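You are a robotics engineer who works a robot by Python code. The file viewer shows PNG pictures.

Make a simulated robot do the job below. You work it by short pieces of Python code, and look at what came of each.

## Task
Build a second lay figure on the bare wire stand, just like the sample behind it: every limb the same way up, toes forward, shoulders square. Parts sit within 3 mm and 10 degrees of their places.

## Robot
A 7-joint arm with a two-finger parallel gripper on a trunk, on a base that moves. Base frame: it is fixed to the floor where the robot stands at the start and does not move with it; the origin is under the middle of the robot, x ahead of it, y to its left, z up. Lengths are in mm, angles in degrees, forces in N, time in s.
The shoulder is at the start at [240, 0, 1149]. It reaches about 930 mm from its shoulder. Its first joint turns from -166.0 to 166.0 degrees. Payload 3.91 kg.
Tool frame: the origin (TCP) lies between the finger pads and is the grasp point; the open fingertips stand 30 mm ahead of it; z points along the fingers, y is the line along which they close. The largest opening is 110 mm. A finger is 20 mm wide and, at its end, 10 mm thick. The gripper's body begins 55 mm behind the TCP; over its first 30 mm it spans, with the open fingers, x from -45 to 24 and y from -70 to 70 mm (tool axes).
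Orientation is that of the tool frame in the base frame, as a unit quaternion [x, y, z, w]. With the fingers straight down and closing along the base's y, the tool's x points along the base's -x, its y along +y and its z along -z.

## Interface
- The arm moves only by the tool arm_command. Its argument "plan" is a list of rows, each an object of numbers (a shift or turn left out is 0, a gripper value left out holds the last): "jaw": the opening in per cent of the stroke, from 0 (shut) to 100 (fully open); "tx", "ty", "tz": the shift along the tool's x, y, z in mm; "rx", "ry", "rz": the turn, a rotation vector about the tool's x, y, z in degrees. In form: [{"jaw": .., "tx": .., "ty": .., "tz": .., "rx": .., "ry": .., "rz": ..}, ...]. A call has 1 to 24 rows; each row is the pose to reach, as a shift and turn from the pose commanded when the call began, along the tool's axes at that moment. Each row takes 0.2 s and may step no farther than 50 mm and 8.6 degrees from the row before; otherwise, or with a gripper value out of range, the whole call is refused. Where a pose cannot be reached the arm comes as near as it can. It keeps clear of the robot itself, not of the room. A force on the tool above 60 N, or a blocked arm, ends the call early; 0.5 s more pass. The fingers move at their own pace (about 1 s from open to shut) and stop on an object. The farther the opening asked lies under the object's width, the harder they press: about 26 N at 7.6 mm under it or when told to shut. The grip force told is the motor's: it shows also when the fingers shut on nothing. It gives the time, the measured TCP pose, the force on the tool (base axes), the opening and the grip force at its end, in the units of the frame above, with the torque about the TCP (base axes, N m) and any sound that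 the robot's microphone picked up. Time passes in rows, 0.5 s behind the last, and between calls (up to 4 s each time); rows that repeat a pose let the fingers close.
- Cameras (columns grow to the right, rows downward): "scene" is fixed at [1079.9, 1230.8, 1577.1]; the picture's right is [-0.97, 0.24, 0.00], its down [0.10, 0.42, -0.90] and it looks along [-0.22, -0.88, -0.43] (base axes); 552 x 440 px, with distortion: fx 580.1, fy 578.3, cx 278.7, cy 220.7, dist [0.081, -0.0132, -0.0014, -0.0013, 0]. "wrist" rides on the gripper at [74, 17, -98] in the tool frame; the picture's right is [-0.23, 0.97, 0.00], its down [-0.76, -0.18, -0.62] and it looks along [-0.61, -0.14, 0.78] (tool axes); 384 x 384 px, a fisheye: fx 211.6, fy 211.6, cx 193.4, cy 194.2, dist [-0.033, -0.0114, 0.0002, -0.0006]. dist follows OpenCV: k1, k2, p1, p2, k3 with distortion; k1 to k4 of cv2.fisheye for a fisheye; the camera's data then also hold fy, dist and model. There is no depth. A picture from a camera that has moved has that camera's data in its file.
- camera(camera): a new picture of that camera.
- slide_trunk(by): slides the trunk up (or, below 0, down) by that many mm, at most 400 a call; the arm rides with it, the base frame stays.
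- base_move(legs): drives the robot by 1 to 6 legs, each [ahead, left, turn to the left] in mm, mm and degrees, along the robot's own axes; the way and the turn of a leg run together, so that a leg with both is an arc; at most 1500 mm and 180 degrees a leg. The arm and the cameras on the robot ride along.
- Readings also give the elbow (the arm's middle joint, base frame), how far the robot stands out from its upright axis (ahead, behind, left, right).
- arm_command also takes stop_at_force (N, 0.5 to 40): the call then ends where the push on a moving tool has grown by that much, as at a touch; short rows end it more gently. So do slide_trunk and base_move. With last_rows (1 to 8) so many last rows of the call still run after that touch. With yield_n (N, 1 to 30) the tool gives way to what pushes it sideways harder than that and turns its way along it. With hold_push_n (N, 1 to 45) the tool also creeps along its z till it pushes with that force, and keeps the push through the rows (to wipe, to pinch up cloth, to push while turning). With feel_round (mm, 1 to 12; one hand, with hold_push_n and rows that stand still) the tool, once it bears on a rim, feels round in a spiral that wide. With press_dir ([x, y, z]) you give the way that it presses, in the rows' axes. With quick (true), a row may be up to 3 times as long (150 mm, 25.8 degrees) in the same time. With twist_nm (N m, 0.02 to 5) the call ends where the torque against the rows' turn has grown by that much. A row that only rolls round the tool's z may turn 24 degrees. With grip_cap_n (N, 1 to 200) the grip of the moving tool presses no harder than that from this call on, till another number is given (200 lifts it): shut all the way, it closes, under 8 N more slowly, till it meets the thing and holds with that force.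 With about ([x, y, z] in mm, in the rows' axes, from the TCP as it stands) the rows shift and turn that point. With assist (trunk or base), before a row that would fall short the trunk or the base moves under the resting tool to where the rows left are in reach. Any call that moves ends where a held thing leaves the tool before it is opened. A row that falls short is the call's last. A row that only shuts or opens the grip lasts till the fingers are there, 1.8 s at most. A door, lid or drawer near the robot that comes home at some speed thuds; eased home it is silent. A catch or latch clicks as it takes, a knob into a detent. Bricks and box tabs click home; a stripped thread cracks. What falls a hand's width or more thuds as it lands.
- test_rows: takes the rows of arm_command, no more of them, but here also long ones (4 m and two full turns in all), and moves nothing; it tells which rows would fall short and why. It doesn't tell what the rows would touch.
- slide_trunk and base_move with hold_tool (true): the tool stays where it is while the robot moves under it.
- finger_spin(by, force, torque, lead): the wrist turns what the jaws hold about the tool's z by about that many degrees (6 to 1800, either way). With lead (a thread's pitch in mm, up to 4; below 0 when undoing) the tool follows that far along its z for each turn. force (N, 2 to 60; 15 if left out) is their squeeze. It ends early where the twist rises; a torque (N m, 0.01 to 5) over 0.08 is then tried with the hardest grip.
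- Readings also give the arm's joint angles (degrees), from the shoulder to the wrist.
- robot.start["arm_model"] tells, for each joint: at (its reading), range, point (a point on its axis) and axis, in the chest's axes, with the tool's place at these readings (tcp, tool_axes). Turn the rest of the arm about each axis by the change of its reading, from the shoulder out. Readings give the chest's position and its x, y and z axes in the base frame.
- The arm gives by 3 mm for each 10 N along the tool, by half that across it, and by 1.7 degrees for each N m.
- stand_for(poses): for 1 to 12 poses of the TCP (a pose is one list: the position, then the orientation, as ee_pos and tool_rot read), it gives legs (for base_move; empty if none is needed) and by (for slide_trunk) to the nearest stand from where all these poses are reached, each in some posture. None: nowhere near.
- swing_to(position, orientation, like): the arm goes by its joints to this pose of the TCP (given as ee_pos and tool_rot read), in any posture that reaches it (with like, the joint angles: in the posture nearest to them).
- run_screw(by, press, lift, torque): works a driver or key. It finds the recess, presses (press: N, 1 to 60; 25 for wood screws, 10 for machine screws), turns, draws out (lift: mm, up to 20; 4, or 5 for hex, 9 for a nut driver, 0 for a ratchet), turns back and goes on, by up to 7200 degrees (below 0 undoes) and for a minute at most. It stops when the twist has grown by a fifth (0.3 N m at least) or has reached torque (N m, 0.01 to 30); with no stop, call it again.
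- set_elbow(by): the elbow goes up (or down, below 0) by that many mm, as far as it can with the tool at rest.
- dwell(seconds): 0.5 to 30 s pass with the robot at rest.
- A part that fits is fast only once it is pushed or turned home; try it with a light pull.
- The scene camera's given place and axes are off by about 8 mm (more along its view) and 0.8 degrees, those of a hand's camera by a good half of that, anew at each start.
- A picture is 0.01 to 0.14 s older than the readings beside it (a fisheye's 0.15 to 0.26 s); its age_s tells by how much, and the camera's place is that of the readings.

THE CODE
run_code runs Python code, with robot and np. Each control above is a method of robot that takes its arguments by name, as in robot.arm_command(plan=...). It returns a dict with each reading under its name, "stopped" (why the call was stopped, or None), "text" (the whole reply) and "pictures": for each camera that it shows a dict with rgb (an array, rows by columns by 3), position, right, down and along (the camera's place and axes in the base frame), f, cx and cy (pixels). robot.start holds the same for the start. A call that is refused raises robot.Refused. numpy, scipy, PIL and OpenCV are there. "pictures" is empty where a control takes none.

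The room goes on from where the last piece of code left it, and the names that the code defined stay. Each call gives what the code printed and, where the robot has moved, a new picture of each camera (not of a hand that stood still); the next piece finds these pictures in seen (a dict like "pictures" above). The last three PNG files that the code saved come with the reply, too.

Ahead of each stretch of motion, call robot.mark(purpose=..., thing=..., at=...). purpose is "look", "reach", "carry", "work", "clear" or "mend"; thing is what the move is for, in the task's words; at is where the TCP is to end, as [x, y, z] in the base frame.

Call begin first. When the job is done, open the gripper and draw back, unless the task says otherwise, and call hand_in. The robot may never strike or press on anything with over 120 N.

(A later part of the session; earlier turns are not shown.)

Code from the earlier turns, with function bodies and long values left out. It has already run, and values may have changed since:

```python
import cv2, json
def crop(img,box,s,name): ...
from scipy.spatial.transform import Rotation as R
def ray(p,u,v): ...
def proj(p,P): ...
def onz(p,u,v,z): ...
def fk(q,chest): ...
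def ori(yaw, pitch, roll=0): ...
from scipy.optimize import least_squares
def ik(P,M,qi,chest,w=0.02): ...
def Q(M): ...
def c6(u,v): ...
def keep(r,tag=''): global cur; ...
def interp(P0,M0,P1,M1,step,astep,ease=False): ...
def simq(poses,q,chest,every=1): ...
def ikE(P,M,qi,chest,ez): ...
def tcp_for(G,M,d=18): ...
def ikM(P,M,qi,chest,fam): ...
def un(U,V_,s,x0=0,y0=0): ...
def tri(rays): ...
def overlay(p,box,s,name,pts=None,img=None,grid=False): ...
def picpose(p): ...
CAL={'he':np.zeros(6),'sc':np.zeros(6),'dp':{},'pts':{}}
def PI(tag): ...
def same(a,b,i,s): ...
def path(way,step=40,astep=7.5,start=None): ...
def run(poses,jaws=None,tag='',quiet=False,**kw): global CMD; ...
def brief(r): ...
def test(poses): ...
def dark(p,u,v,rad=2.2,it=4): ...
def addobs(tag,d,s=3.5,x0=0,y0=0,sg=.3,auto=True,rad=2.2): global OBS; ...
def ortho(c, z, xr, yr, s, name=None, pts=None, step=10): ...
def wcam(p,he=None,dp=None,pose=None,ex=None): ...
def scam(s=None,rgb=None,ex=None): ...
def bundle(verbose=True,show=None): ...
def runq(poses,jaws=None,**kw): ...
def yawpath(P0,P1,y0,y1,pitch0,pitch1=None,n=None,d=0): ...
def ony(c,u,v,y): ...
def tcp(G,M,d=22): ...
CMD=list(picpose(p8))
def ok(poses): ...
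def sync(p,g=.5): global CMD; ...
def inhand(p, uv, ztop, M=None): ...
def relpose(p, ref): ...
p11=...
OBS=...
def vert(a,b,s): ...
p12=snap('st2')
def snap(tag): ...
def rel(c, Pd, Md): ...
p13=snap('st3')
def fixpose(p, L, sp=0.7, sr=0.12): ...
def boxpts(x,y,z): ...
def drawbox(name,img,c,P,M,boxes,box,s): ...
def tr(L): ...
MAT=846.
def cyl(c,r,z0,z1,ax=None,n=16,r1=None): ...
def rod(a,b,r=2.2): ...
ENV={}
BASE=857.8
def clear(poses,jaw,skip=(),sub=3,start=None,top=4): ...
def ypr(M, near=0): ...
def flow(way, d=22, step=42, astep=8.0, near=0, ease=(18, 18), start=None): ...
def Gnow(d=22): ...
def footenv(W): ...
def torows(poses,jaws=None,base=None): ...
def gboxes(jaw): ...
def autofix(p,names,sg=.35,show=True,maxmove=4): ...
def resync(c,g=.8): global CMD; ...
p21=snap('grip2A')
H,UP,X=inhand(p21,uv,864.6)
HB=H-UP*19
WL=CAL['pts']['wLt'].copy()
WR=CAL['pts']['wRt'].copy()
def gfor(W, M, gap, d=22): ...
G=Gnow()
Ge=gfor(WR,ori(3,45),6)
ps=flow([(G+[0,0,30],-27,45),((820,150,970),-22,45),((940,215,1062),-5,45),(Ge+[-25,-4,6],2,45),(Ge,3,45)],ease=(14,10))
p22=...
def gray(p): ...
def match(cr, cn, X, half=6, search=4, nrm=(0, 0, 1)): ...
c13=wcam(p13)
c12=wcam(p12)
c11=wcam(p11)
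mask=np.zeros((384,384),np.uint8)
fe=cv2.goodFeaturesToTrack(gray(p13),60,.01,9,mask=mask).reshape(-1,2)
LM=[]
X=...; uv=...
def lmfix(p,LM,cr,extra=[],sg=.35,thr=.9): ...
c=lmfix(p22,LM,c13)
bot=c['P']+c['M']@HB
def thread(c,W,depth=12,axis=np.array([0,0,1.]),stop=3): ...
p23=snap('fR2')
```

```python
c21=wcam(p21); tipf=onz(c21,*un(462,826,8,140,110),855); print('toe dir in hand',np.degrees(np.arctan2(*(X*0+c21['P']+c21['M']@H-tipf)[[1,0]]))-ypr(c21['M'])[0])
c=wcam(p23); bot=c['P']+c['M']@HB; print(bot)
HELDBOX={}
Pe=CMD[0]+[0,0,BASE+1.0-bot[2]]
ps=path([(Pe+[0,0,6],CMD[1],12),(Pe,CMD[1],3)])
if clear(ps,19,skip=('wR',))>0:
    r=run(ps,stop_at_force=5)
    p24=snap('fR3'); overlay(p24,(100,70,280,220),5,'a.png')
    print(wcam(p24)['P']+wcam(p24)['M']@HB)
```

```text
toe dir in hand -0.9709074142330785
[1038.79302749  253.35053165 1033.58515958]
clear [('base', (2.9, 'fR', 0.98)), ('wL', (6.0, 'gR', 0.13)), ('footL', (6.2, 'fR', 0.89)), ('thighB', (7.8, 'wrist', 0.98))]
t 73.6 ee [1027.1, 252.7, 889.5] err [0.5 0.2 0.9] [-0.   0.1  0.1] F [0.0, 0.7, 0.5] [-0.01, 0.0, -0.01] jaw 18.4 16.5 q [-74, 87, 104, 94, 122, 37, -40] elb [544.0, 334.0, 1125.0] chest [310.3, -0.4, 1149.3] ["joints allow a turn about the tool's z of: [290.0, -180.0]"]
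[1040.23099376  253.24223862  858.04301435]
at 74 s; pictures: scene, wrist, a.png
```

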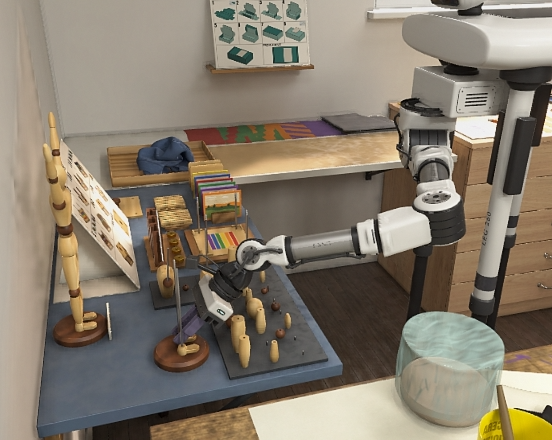

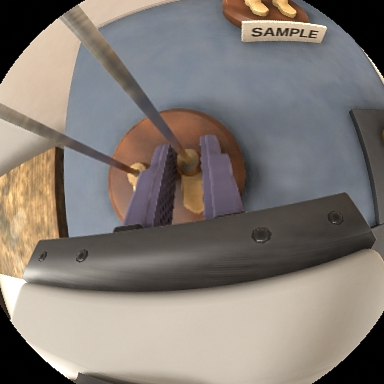

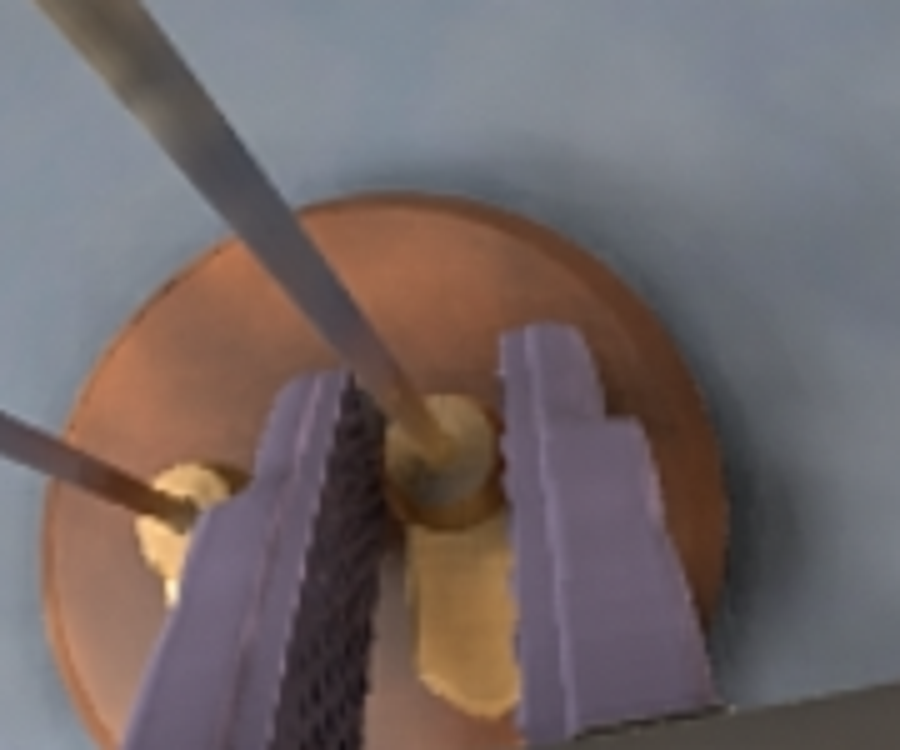

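```python
ENV['footR']=footenv(WR)
for k,r_ in dict(thighA=15,thighB=15,shinA=12,shinB=12,uarmA=11,uarmB=11,farmA=9,farmB=9,kneeA=10.5,kneeB=10.5,elbA=8.5,elbB=8.5,waist=15).items(): ENV[k]=cyl(CAL['pts'][k],r_,MAT,CAL['pts'][k][2])
PT3=CAL['pts']
def hv(yaw): return np.array([np.cos(np.radians(yaw)),np.sin(np.radians(yaw)),0])
run([tuple(CMD)],jaws=24.5,quiet=True)
G=Gnow(); Gp=PT3['shinA']+[0,0,-19]; yw=0
ps=flow([(G+[-6,0,14],3,45),(G+[-30,-3,55],3,45),((945,190,975),0,45),(Gp-hv(yw)*8+[0,12,62],yw,45),(Gp-hv(yw)*8+[0,0,32],yw,45)],ease=(12,14))
fin=[(tcp(Gp,ori(yw,45)),ori(yw,45))]
if min(clear(ps[:4],25,skip=('footR','wR')),clear(ps[4:]+fin,35,start=ps[3]))>0 and ok(ps+fin):
    robot.mark(purpose='clear',thing='foot',at=ps[3][0].tolist()); run(ps[:4],quiet=True)
    p25=snap('feet')
    robot.mark(purpose='reach',thing='shin',at=fin[0][0].tolist()); run(ps[4:],jaws=35)
    p26=snap('preShA'); overlay(p26,(0,0,384,260),3.5,'a.png',proj(wcam(p26),list(PT3.values())))
    ortho(wcam(p25),BASE+10,(985,1085),(225,325),9,'b.png',pts=[WL[:2],WR[:2],(WL-33*hv(3.2))[:2],(WR-33*hv(3.2))[:2]])
```

```text
clear [('footL', (3.0, 'fR', 0.08)), ('wL', (4.0, 'gR', 0.0)), ('base', (7.5, 'fR', 0.0)), ('thighB', (12.0, 'rail', 0.0))]
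clear [('shinA', (5.5, 'fL', 0.86)), ('uarmA', (11.5, 'gL', 0.95)), ('farmA', (13.3, 'fR', 0.95)), ('handA', (37.7, 'gL', 0.95))]
t 77.4 ee [854.2, 92.5, 941.6] err [-0.7  0.3 -0.5] [0.1 0.1 0.1] F [0.2, 0.4, -0.6] [0.0, 0.02, -0.01] jaw 35.4 0.1 q [-86, 90, 102, 139, 141, 59, -68] elb [470.0, 358.0, 1145.0] chest [311.0, 0.9, 1149.3] ["joints allow a turn about the tool's z of: [70.0, -170.0]"]
at 77 s; pictures: scene, wrist, a.png, b.png
```

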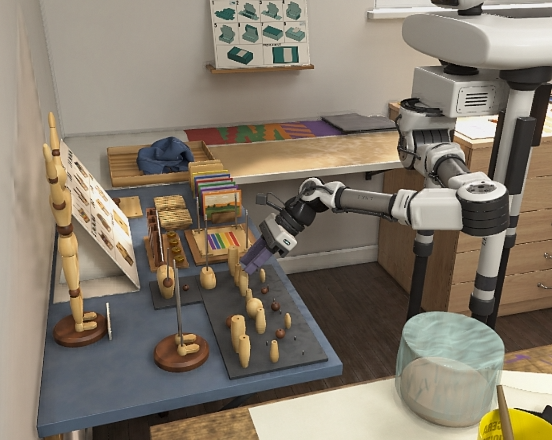

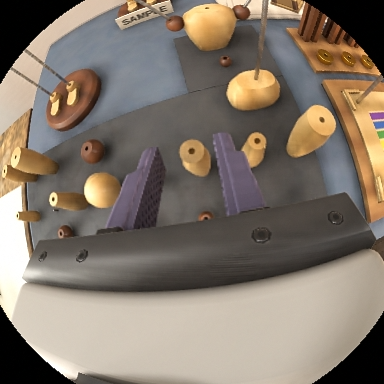

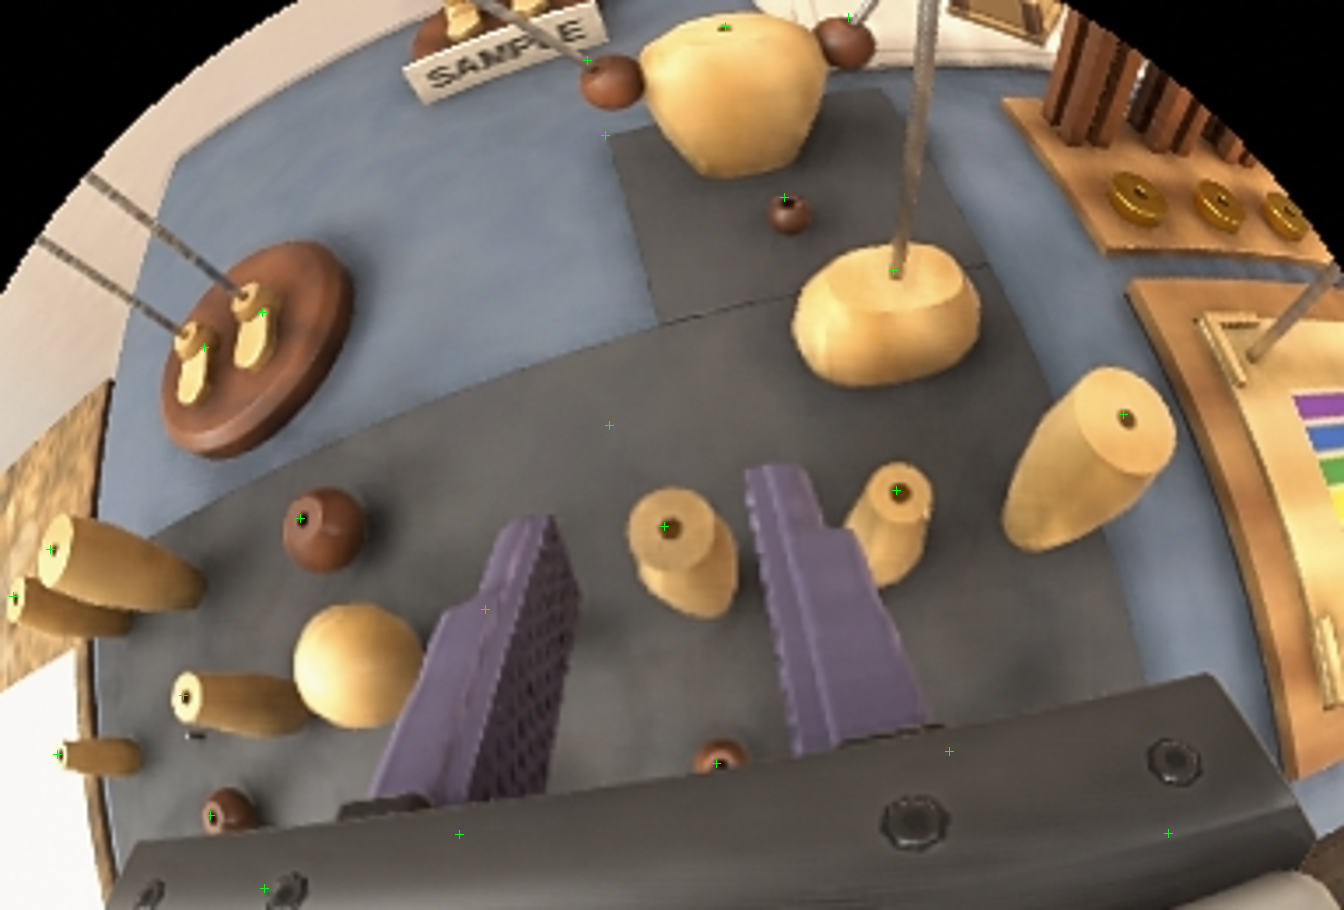

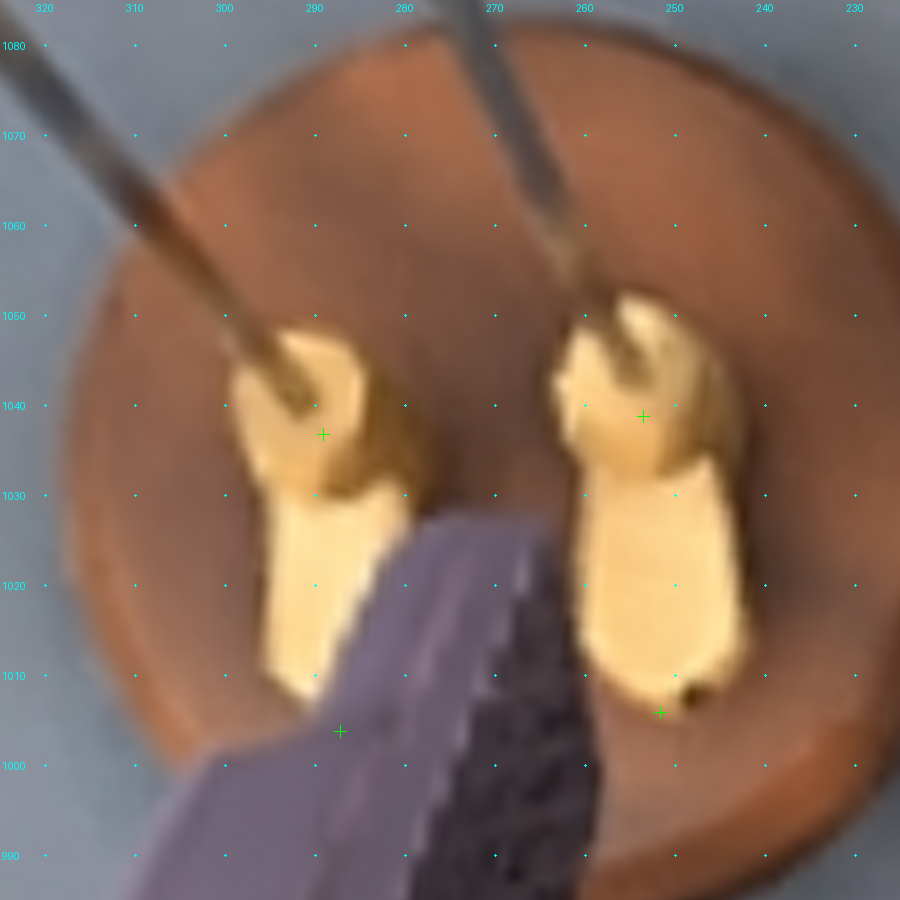

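```python
addobs('preShA',{'shinA':(670,527),'uarmA':(900,492),'thighA':(1126,418),'waist':(302,519),'elbB':(787,201)},rad=3.2)
addobs('preShA',{'uarmB':(185,697),'thighB':(54,550),'kneeB':(212,816),'chest_h':(726,28)},rad=2)
addobs('preShA',{'spine_b':(897,273),'armL_b':(591,64),'armR_b':(856,22),'mat2':(609,138)},auto=False,sg=.6)
import io,contextlib
def qbundle(show):
    b=io.StringIO()
    with contextlib.redirect_stdout(b): bundle(False,show)
    L=b.getvalue().split('\n'); print('\n'.join(l for l in L if 'rms' not in l or not l.endswith('[]')))
qbundle(['shinA','thighA','spine_b','spine_t','armL_b','armR_b','chest_h','elbB','wLt','wRt'])
def grip(c,name,drop,yaw,pitch,X=None,roll=0,d=22):
    X=PT3[name] if X is None else X; M=ori(yaw,pitch,roll); Pc,Mc=rel(c,tcp(X+[0,0,-drop],M,d),M)
    ps=path([(Pc+[0,0,5],Mc,14),(Pc,Mc)])
    run(ps,quiet=True); run([tuple(CMD)],jaws=0)
def holeuv(p,X,c=None):
    c=c or wcam(p); uv=proj(c,X)[0]; rad=max(1.8,2.2*211/np.linalg.norm(X-c['position'])*1.25); u,v=dark(p,*uv,rad+1.5,3); return dark(p,u,v,rad,4)
c=wcam(p26); grip(c,'shinA',19,0,45)
p27=snap('gShA'); c=autofix(p27,['thighA','waist','elbB','uarmB'])
uv=holeuv(p27,PT3['shinA']); H,UP,X=inhand(p27,uv,PT3['shinA'][2]); print('top moved',(X-PT3['shinA']).round(2),H.round(2))
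overlay(p27,(140,90,240,200),8,'a.png',[uv])
```

```text
he [-11.26   1.2    2.74   0.07  -0.29  -0.18] [0.32 0.25 0.6  0.13 0.13 0.1 ] 
sc [-1.9   8.22  3.43 -0.24  0.45  0.46] ex [28.56  9.67  0.13 -0.16  0.15 -0.2 ] [0.53 0.2  0.16 0.45 0.42 0.39] cost 90.0
preA rms 0.37 [-0.48 -0.81  0.48 -0.02  0.    0.09] [('handA', [0.1, -1.5])]
shinA [878.5  91.5 913.1] [0.3 0.3 0.7]
thighA [884.1  -8.4 922.9] [0.5 0.6 0.7]
spine_b [953.1  20.3 883.4] [0.7 0.8 1.1]
spine_t [953.1  20.3 993.4] [0.7 0.9 1.7]
armL_b [1050.1   91.5  910.9] [0.8 0.7 1. ]
armR_b [1053.1    2.5  910.9] [1.1 1.  1. ]
chest_h [1051.5   47.2  914.4] [1.  0.6 1. ]
elbB [1008.2   39.9  859.9] [0.7 0.6 0.8]
wLt [1037.   289.  1046.8] [0.6 0.4 0.9]
wRt [1039.   253.4 1046.8] [0.6 0.4 0.9]

t 80.1 ee [863.5, 91.7, 909.5] err [-0.3  0.1  0.9] [0.1 0.  0.2] F [-0.2, 0.2, -0.5] [-0.02, -0.02, 0.01] jaw 21.8 15.5 q [-85, 86, 106, 136, 146, 58, -68] elb [480.0, 355.0, 1116.0] chest [310.9, 0.8, 1149.3] ['mean force: [0.19, 0.04, 0.21]', "joints allow a turn about the tool's z of: [290.0, -170.0]"]
dp [-0.6   0.59 -1.18  0.01  0.    0.01] res [[-0.06, 0.07], [0.08, -0.09], [-0.08, 0.02], [0.02, 0.09]]
top moved [0.13 0.59 0.  ] [14.04 -0.74  7.66]
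at 80 s; pictures: scene, wrist, a.png
```

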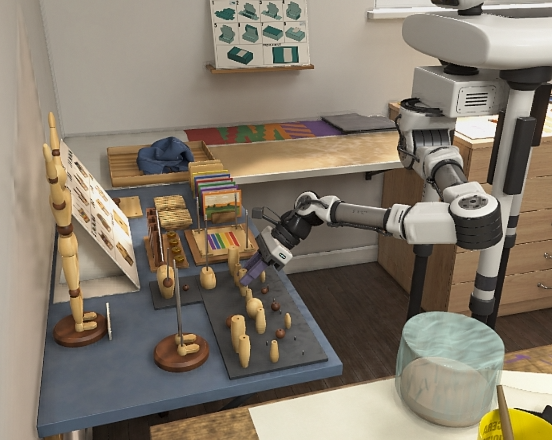

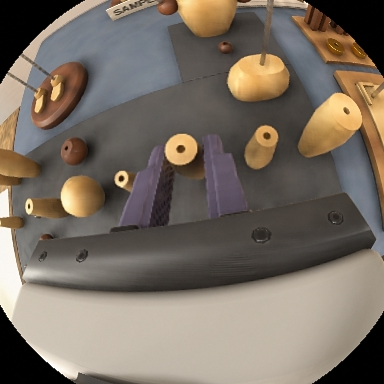

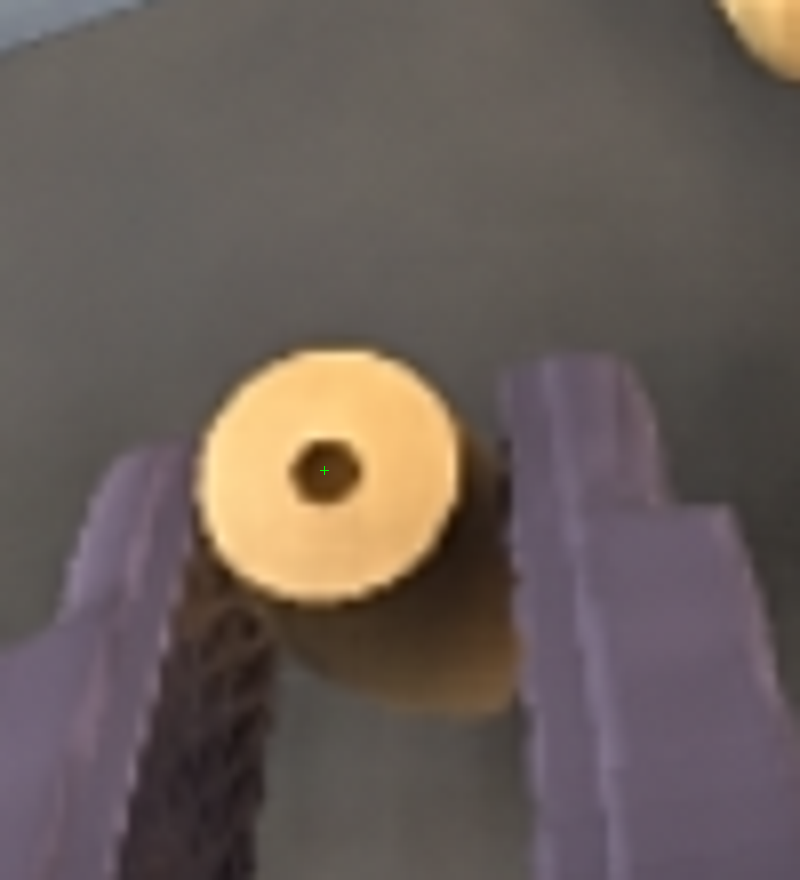

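```python
def held(p,name,uv,ztop=None):
    global H,HB,UP,LEN,UV0
    c=wcam(p); T=PT3[name].copy()
    H,UP,X=inhand(p,uv,T[2]); B=np.array([T[0],T[1],MAT]); B[:2]+=.3*(X-T)[:2]; HB=c['M'].T@(B-c['P']); LEN=T[2]-MAT; UV0=np.array(uv)
    print('top',H.round(2),'bottom',HB.round(2),'len',round(LEN,1))
def heldbox(r):
    global HELDBOX
    HELDBOX={}
    for i,t in enumerate(np.linspace(r*.6/LEN,1-r*.6/LEN,max(1,int(LEN/10)))):
        c_=HB+(H-HB)*t; k=r*.8; HELDBOX['held%d'%i]=tuple((c_[j]-k,c_[j]+k) for j in range(3))
held(p27,'shinA',uv); heldbox(12); ENV.pop('shinA'); resync(c)
WL=PT3['wLt'].copy(); WR=PT3['wRt'].copy()
G=Gnow(); Ge=gfor(WR,ori(3,45),8)-hv(3)*34
ps=flow([(G+[0,0,22],0,45),(G+[12,18,90],0,45),((960,200,1085),2,45),(Ge,3,45)],ease=(9,14))
if clear(ps,22)>0 and ok(ps+[(ps[-1][0]+[34,0,-180],ps[-1][1])]):
    robot.mark(purpose='carry',thing='shin',at=(ps[-1][0]+[34,0,-178]).tolist())
    run(ps); p28=snap('sR1')
    uv=dark(p28,*UV0,5.5); print('hole shift',np.array(uv)-UV0)
    overlay(p28,(125,100,235,200),9,'a.png',list(proj(wcam(p28),[WL,WR]))+[uv])
```

```text
top [14.04 -0.74  7.66] bottom [-33.47  -0.3   55.07] len 67.1
resync [-0.52 -0.2  -0.01] [ 0.08 -0.05  0.17]
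clear [('uarmA', (16.5, 'gL', 0.0)), ('farmA', (20.6, 'fR', 0.03)), ('wR', (23.2, 'held0', 0.97)), ('elbA', (26.5, 'held0', 0.03))]
t 82.6 ee [991.0, 251.8, 1116.8] err [ 1.2  1.3 -0.6] [-0.1 -0.3 -0.1] F [-0.3, -0.9, -0.7] [-0.05, -0.02, 0.0] jaw 21.8 15.6 q [-81, 103, 84, 101, 97, 52, -31] elb [498.0, 342.0, 1234.0] chest [309.9, 0.1, 1148.7] ["joints allow a turn about the tool's z of: [200.0, -180.0]"]
hole shift [0.11664854 0.21986775]
at 83 s; pictures: scene, wrist, a.png
```

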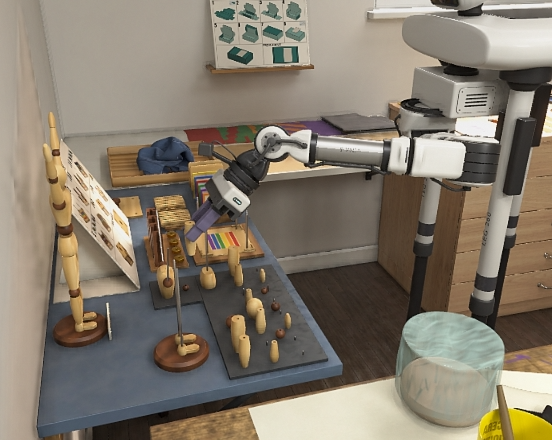

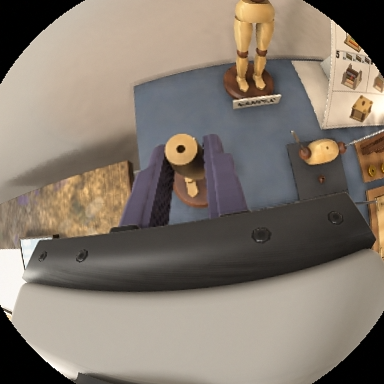

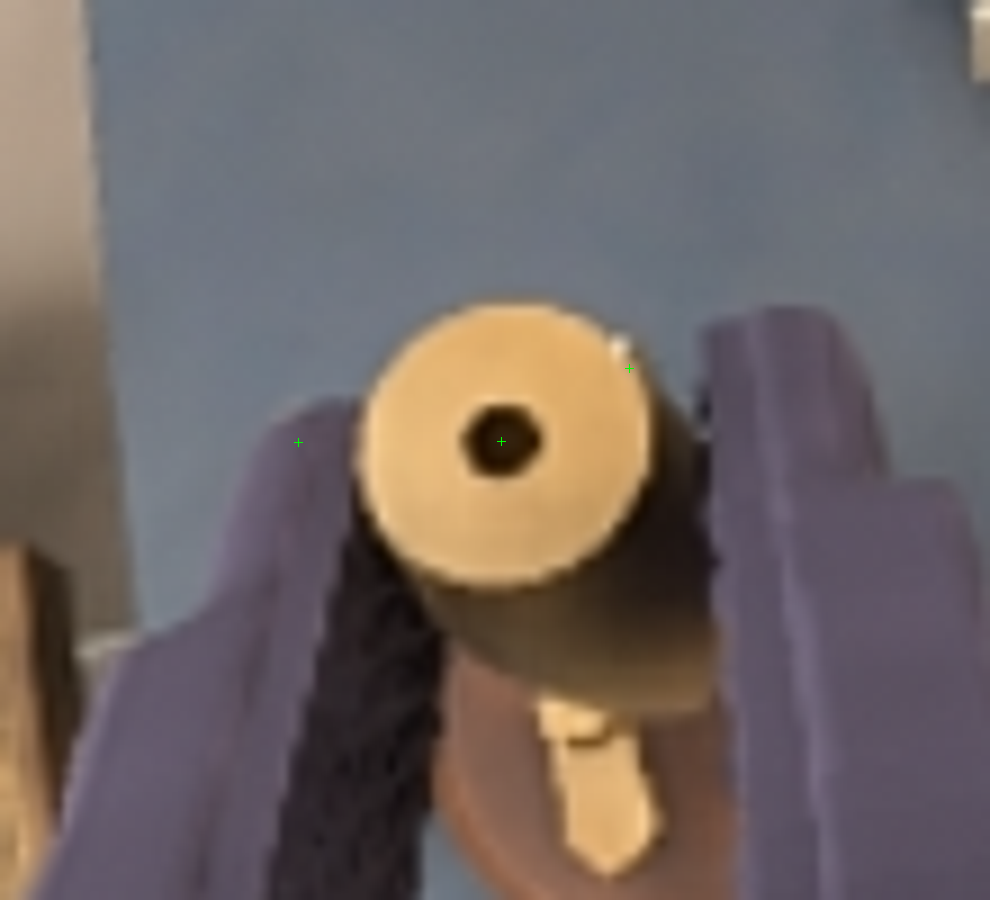

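```python
def buildLM(ref,others,zs=(836,846,856,865,880,900,920,950,985,1020),mask=None,n=90):
    cr=wcam(ref); fe=cv2.goodFeaturesToTrack(gray(ref),n,.004,7,mask=mask).reshape(-1,2); out=[]
    for u,v in fe:
        best=None; c1_=wcam(others[0])
        for z in zs:
            X=onz(cr,u,v,z); pu=proj(c1_,X)[0]
            if not(8<pu[0]<375 and 8<pu[1]<200): continue
            uv,s=match(cr,c1_,X,half=5,search=2)
            if best is None or s>best[1]: best=(uv,s,X)
        if best is None or best[1]<.85: continue
        X,e=tri([ray(cr,u,v),ray(c1_,*best[0])]); o_,d_=ray(cr,u,v); X=o_+d_*((X-o_)@d_); good=max(e)<.6
        for q in others[1:]:
            uv2,s2_=match(cr,wcam(q),X,half=5,search=2); good&=(s2_>.92 and np.linalg.norm(uv2-proj(wcam(q),X)[0])<.6)
        if good: out.append(X)
    return out
c13=fixpose(p13,[(WR,un(750,487,9,160,105),.3)])
LM=buildLM(p12,[p11,p13],mask=mask); print(len(LM),np.round(LM).tolist()); c12=wcam(p12)
c=lmfix(p28,LM,c12); print(proj(c,WR),un(621,348,9,125,100)); print(c['P'],CMD[0])
```

```text
dp [-0.81  0.25 -0.23  0.01  0.02 -0.01] res [[-0.03, 0.11]]
18 [[1183.0, 90.0, 866.0], [1231.0, 154.0, 950.0], [1305.0, 13.0, 837.0], [1240.0, 133.0, 954.0], [1176.0, 190.0, 869.0], [1234.0, 171.0, 956.0], [1238.0, 166.0, 867.0], [1208.0, 120.0, 862.0], [1227.0, 123.0, 869.0], [1225.0, 170.0, 946.0], [1219.0, 130.0, 855.0], [1239.0, 110.0, 877.0], [1225.0, 156.0, 869.0], [1082.0, 99.0, 845.0], [1206.0, 190.0, 860.0], [1218.0, 171.0, 862.0], [1056.0, 63.0, 913.0], [1184.0, 142.0, 865.0]]
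dp [-2.24 -0.33 -1.67  0.02  0.21 -0.24] res [[0.0, -0.15], [0.49, -0.18], [0.51, -0.29], [0.23, -0.3], [0.12, 0.36], [0.59, -0.38], [-0.16, 1.41], [0.1, 0.4], [-0.31, 0.18], [-0.87, -0.24], [0.11, 0.12], [-0.16, -0.07], [-0.36, -0.2]]
dp [-2.24 -0.44 -1.65 -0.    0.19 -0.24] res [[-0.09, -0.06], [0.41, -0.08], [0.42, -0.19], [0.14, -0.2], [0.03, 0.45], [0.5, -0.28], [0.01, 0.5], [-0.42, 0.27], [0.02, 0.22], [-0.26, 0.02], [-0.46, -0.1]]
[[193.25799361 137.45126906]] (193.55555555555554, 138.22222222222223)
[ 989.38492096  251.25770719 1115.11833939] [ 989.81044476  250.48492239 1117.36373065]
at 83 s; pictures: none, as the robot has not moved
```

```python
def lmfix(p,LM,cr,extra=[],sg=.4,thr=.9,quiet=True):
    cn=wcam(p,dp=np.zeros(6)); L=list(extra)
    for X in LM:
        u,v=proj(cn,X)[0]
        if not(8<u<375 and 8<v<190) or np.hypot(u-193,v-194)>210: continue
        uv,s=match(cr,cn,X,half=5,search=3)
        if s>thr: L.append((X,uv,sg))
    with contextlib.redirect_stdout(io.StringIO()):
        for it in range(3):
            c=fixpose(p,L,sp=1.2); e=np.linalg.norm(proj(c,[l[0] for l in L])-[l[1] for l in L],axis=1)
            if e.max()<.8 or len(L)<4: break
            L=[l for l,x in zip(L,e) if x<max(.8,e.max()*.8)]
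    print('lm',len(L),'rms',np.sqrt((e**2).mean()).round(2),'dp',CAL['dp'][p['tag']].round(2),'vs cmd',(c['P']-CMD[0]).round(2)); return c
def over(c,W,gap=6,axis=np.array([0,0,1.]),M=None):
    M=CMD[1] if M is None else M
    Pc,Mc=rel(c,W+axis*gap-M@HB,M); return run(path([(Pc,Mc,16)]),quiet=True)
c=lmfix(p28,LM,c12,extra=[(WR,un(621,348,9,125,100),.5)])
over(c,WR,7,M=ori(3,45))
p29=snap('sR2'); c=lmfix(p29,LM,c12)
print('axis',(c['M']@(H-HB)/LEN).round(4))
r=thread(c,WR,12)
p30=snap('sR3'); print('hole shift',np.array(dark(p30,*UV0,5.5))-UV0)
s_=robot.camera(camera='scene')['pictures']['scene']; overlay(s_,(150,215,230,295),11,'b.png')
```

```text
lm 15 rms 0.46 dp [-1.99 -0.23 -1.37  0.    0.23 -0.24] vs cmd [-0.18  0.99 -1.96]
lm 12 rms 0.43 dp [-2.51  0.84 -0.64  0.04  0.07 -0.06] vs cmd [-1.34  1.11 -0.85]
axis [-0.0023  0.0073  1.    ]
lateral [ 0.98 -0.04  0.  ] gap 8.2
t 85.5 ee [1024.8, 253.3, 1100.1] err [-0.1  2.1  1.9] [-0.1  0.1 -0.3] F [0.3, 0.1, 0.0] [0.06, 0.02, -0.02] jaw 21.7 15.1 q [-76, 102, 87, 95, 98, 51, -30] elb [530.0, 334.0, 1220.0] chest [310.0, 0.1, 1148.6] ["joints allow a turn about the tool's z of: [200.0, -180.0]"]
hole shift [ 0.36503649 -0.09891785]
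at 86 s; pictures: scene, wrist, b.png
```

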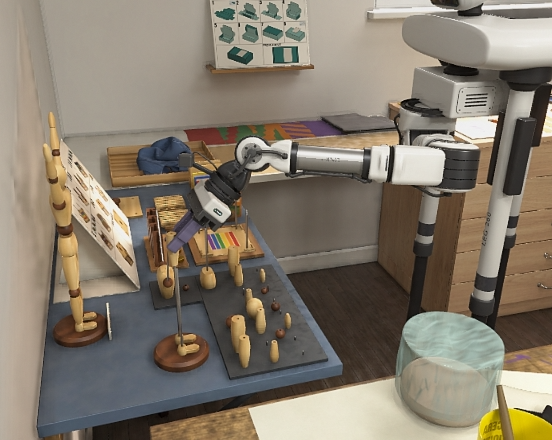

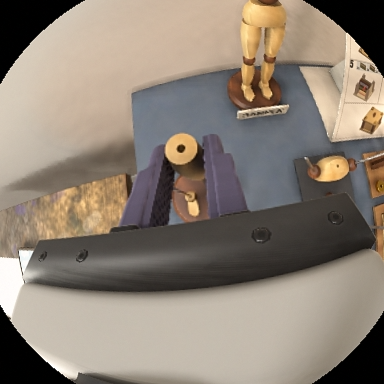

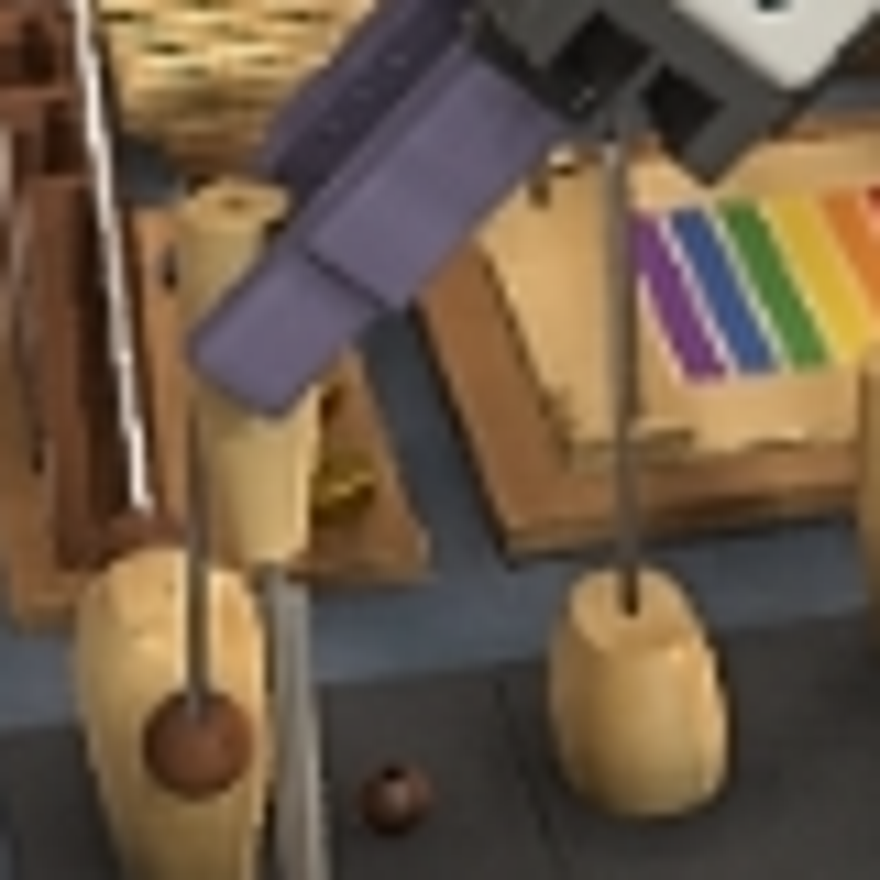

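```python
def slide(c,ztop,jaw,skip,gap=.8,axis=np.array([0,0,1.]),stop=5):
    global HELDBOX
    HELDBOX={}; bot=c['P']+c['M']@HB; Pe=CMD[0]+axis*(ztop+gap-bot[2])/axis[2]
    ps=path([(Pe+axis*5,CMD[1],12),(Pe,CMD[1],2.5)]) if np.linalg.norm(Pe-CMD[0])>8 else path([(Pe,CMD[1],2.5)])
    if clear(ps,jaw,skip=skip)>0 and ok(ps): return run(ps,stop_at_force=stop)
c=lmfix(p30,LM,c12); print(c['P']+c['M']@HB)
r=slide(c,BASE+19,22,('wR',))
p31=snap('sR4'); print('hole shift',np.array(dark(p31,*UV0,5.5))-UV0, wcam(p31)['P']+wcam(p31)['M']@HB)
s_=robot.camera(camera='scene')['pictures']['scene']; overlay(s_,(145,290,225,375),10,'b.png')
```

```text
lm 16 rms 0.49 dp [-0.42  0.15 -0.13 -0.    0.01 -0.06] vs cmd [-0.59  1.27  0.94]
[1039.3706795   253.65253008 1036.44853695]
clear [('wL', (6.1, 'gR', 0.32)), ('thighB', (34.6, 'motor', 0.98)), ('footR', (34.6, 'fL', 0.98)), ('footL', (35.1, 'fR', 0.98))]
t 92.6 ee [1024.4, 252.8, 939.8] err [-0.5  1.6  0.5] [-0.1  0.1 -0.3] F [0.5, 0.2, -0.2] [0.01, 0.0, 0.0] jaw 21.8 15.9 q [-75, 90, 99, 96, 117, 42, -37] elb [533.0, 340.0, 1143.0] chest [310.0, 0.1, 1148.9] ["joints allow a turn about the tool's z of: [270.0, -180.0]"]
hole shift [3.07428037 0.23467735] [1040.10674768  252.74234728  877.09944997]
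at 93 s; pictures: scene, wrist, b.png
```

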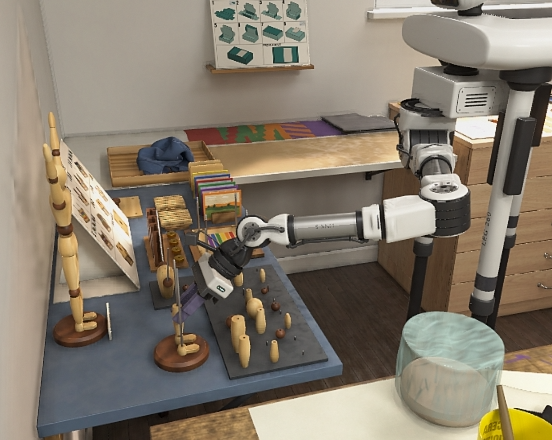

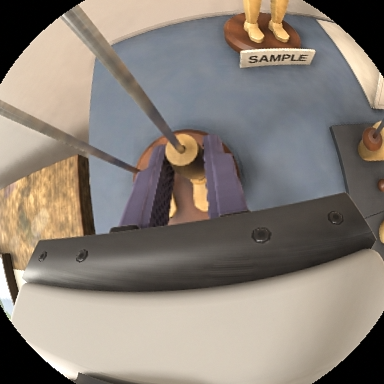

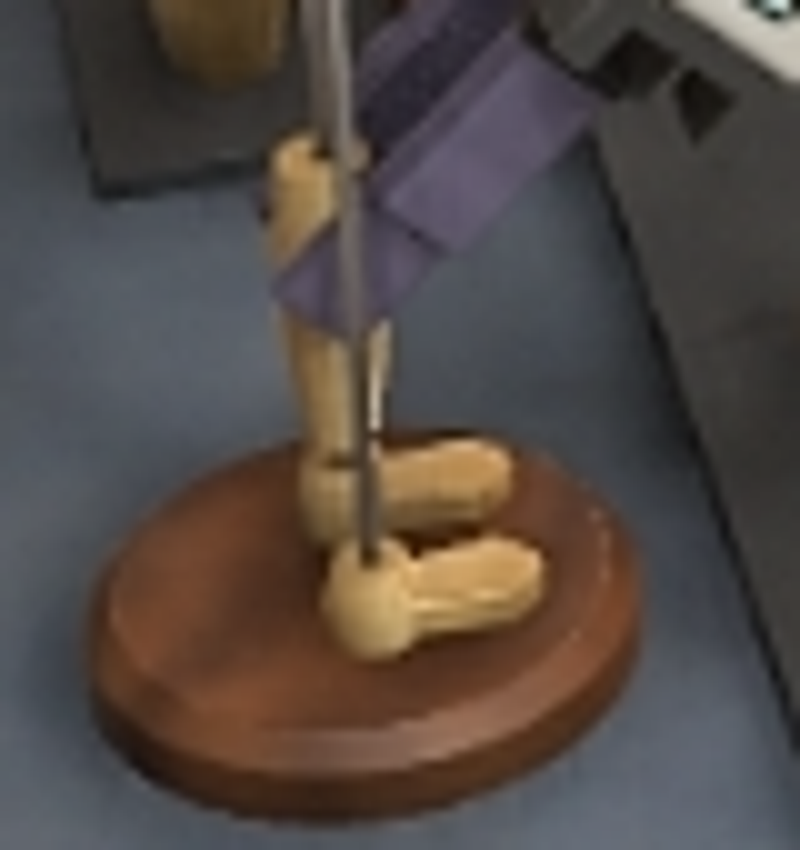

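```python
def limb(W,z0,L,prof):
    return np.vstack([cyl(W,a,z0+L*i/(len(prof)-1),z0+L*(i+1)/(len(prof)-1),r1=b) for i,(a,b) in enumerate(zip(prof,prof[1:]))])
ZS=BASE+19; ENV['shinR']=limb(WR,ZS,67.5,[6.5,9,11,11.5,9.5])
def reach(back,via,name,drop,yaw,pitch,jaw,jaw0,skip0,thing,prev,X=None,nb=4,up=32):
    X=PT3[name] if X is None else X; Gp=X+[0,0,-drop]; y0=ypr(CMD[1])
    ps=flow(back+via+[(Gp-hv(yaw)*8*(pitch<80)+[0,0,up],yaw,pitch)],ease=(12,14)); fin=[(tcp(Gp,ori(yaw,pitch)),ori(yaw,pitch))]
    if min(clear(ps[:nb],jaw0,skip=skip0),clear(ps[nb:]+fin,jaw,start=ps[nb-1]))>0 and ok(ps+fin):
        robot.mark(purpose='clear',thing=prev,at=ps[nb-1][0].tolist())
        r=run([tuple(CMD)],jaws=jaw0,quiet=True)
        robot.mark(purpose='reach',thing=thing,at=fin[0][0].tolist()); run(ps,jaws=[jaw0]*nb+[jaw]*(len(ps)-nb))
        p=snap('pre'+name); overlay(p,(0,0,384,260),3.5,'a.png',proj(wcam(p),list(PT3.values()))); return p
for k in ('footA','footB','footB2','shinA'): PT3.pop(k,None)
OBS_ALL=list(OBS)
G=Gnow()
for yw in (-45,-52,-58):
    M=ori(yw,45); Gt=np.r_[WL[:2],ZS+48.5]; clear([(tcp(Gt,M),M)],27,skip=('wL',),start=(tcp(Gt+[0,0,100],M),M))
M=ori(-52,45); print(ok([(tcp(PT3['shinB']-[0,0,19],ori(-40,45)),ori(-40,45)),(tcp(WL+[0,0,58],M),M),(tcp(np.r_[WL[:2],ZS+48.5],M),M)]))
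p32=reach([(G+[-8,0,8],3,45),(G+[-35,0,30],0,45)],[((945,315,965),-25,45)],'shinB',19,-40,45,35,27,('wR','shinR'),'shin','shin')
```

```text
clear [('shinR', (2.8, 'fL', 0.67)), ('wR', (11.8, 'fL', 0.0)), ('footL', (36.3, 'fL', 0.67)), ('thighB', (40.4, 'rail', 0.67))]
clear [('shinR', (5.5, 'fL', 0.67)), ('wR', (14.6, 'fL', 0.0)), ('footL', (36.3, 'fL', 0.67)), ('footR', (41.7, 'fL', 0.67))]
clear [('shinR', (7.6, 'fL', 0.67)), ('wR', (16.6, 'fL', 0.0)), ('footL', (36.3, 'fL', 0.67)), ('footR', (42.8, 'fL', 0.67))]
True
clear [('wL', (5.8, 'gR', 0.0)), ('thighB', (36.2, 'motor', 0.0)), ('footR', (38.4, 'fR', 0.0)), ('footL', (38.5, 'fR', 0.0))]
clear [('shinB', (5.4, 'fL', 0.8)), ('thighB', (7.9, 'fL', 0.93)), ('farmB', (16.9, 'gL', 0.93)), ('pins', (55.3, 'fL', 0.93))]
t 95.3 ee [906.0, 361.9, 942.1] err [0.2 2.  0.4] [-0.6 -0.3 -0.5] F [0.3, -0.2, 0.0] [-0.02, 0.02, 0.02] jaw 34.6 0.1 q [-90, 79, 86, 79, 63, 65, 60] elb [447.0, 353.0, 1085.0] chest [310.0, 0.1, 1149.2] ["joints allow a turn about the tool's z of: [110.0, -280.0]"]
at 95 s; pictures: scene, wrist, a.png
```

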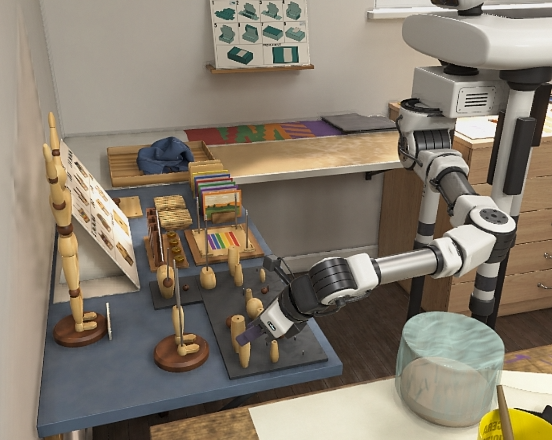

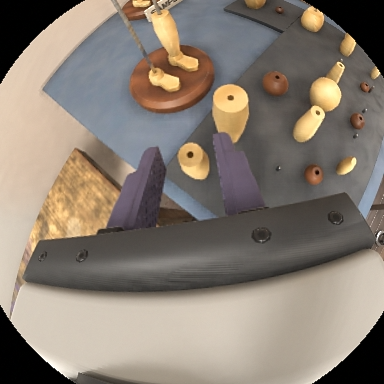

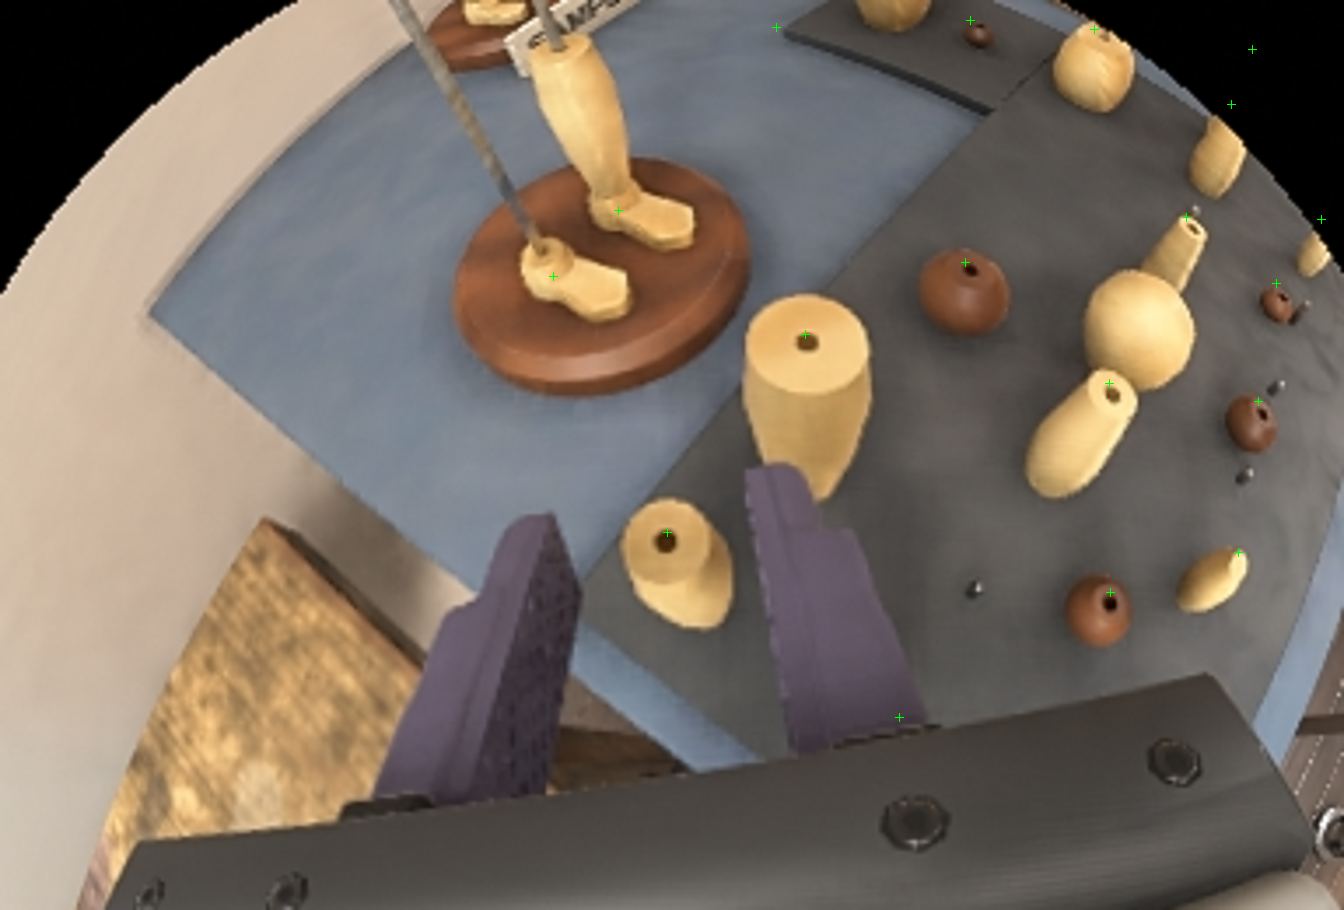

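```python
pa=p32; p32=snap('preshinB2'); print(np.abs(pa['rgb'].astype(float)-p32['rgb']).mean(), pa['position'],p32['position'],pa['along'],p32['along'])
def fixpose(p,L,sp=.7,sr=.25):
    X=np.array([l[0] for l in L]); U=np.array([l[1] for l in L]); S=np.array([l[2] for l in L])[:,None]
    f=lambda d: np.r_[((proj(wcam(p,dp=d),X)-U)/S).ravel(),d/np.array([sp,sp,sp,sr,sr,sr])]
    r=least_squares(f,np.zeros(6)); CAL['dp'][p['tag']]=r.x
    print('dp',r.x.round(2),'res',(proj(wcam(p),X)-U).round(2).tolist()); return wcam(p)
L=[(PT3[k],dark(p32,*un(*uv,3.5),rd),.35) for k,uv,rd in [('thighB',(807,342),4),('waist',(970,270),2.5),('uarmB',(1113,394),3),('kneeB',(1110,603),3),('farmA',(1194,228),2),('kneeA',(1262,414),2),('elbB',(980,30),1.8)]]
c=fixpose(p32,L,sp=1.2); print('vs cmd',c['P']-CMD[0],np.degrees(R.from_matrix(c['M']@CMD[1].T).as_rotvec()))
uv=dark(p32,*un(666,541,3.5),4.2); X=onz(c,*uv,PT3['shinB'][2]); print(X,PT3['shinB'])
```

```text
0.9251053421585648 [ 881.   358.7 1064.7] [ 881.   358.7 1064.7] [ 0.1908  0.0189 -0.9814] [ 0.1908  0.0189 -0.9814]
dp [ 0.52 -1.42  0.2  -0.14  0.01  0.82] res [[0.13, 0.14], [-0.04, 0.15], [0.11, -0.01], [0.0, -0.04], [0.08, -0.28], [-0.07, -0.23], [-0.29, 0.11]]
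vs cmd [ 0.63760383 -0.87227009  0.98895093] [-0.69225053 -0.28122118  0.27731947]
[923.67506448 345.10282314 913.1543797 ] [923.79936405 344.7582074  913.1543797 ]
at 95 s; pictures: none, as the robot has not moved
```

```python
PT3['shinB'][:2]=X[:2]
def autofix(p,names,sg=.35,maxmove=5,dp0=None):
    c=wcam(p,dp=np.zeros(6) if dp0 is None else dp0); L=[]
    for k in names:
        X=CAL['pts'][k]; uv=proj(c,X)[0]; u,v=holeuv(p,X,c)
        if np.hypot(u-uv[0],v-uv[1])<maxmove: L.append((X,(u,v),sg))
        else: print('skip',k)
    c=fixpose(p,L,sp=1.2); e=np.linalg.norm(proj(c,[l[0] for l in L])-[l[1] for l in L],axis=1)
    if e.max()>.9 and len(L)>3: c=fixpose(p,[l for l,x in zip(L,e) if x<e.max()],sp=1.2)
    return c
robot.mark(purpose='reach',thing='shin',at=tcp(PT3['shinB']-[0,0,19],ori(-40,45)).tolist())
grip(c,'shinB',19,-40,45)
p33=snap('gShB'); c=autofix(p33,['thighB','waist','uarmB','kneeB','farmA','kneeA'],dp0=CAL['dp']['preshinB2'])
uv=holeuv(p33,PT3['shinB']); print('top moved',(onz(c,*uv,PT3['shinB'][2])-PT3['shinB']).round(2)); held(p33,'shinB',uv)
overlay(p33,(0,0,384,260),3.5,'a.png',list(proj(c,list(PT3.values())))+[uv])
```

```text
t 97.4 ee [911.2, 357.0, 908.8] err [0.1 1.  0.1] [-0.   0.  -0.1] F [-0.4, 0.2, 0.1] [0.01, -0.02, 0.01] jaw 21.6 16.6 q [-89, 77, 88, 78, 65, 63, 61] elb [456.0, 350.0, 1070.0] chest [310.0, 0.1, 1149.2] ['mean force: [-0.19, -0.24, -0.3]', "joints allow a turn about the tool's z of: [110.0, -280.0]"]
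skip uarmB
dp [-1.54  1.55  0.19  0.03  0.12  1.13] res [[0.66, -0.21], [1.7, 0.78], [-0.79, 0.96], [-3.0, -3.89], [0.76, 2.08]]
dp [-0.1   0.83 -0.82 -0.06  0.05  0.02] res [[-0.08, 0.08], [0.17, 0.07], [-0.05, -0.0], [0.0, -0.14]]
top moved [0.59 1.8  0.  ]
top [15.55 -1.04  7.81] bottom [-31.01   0.42  56.2 ] len 67.2
at 97 s; pictures: scene, wrist, a.png
```

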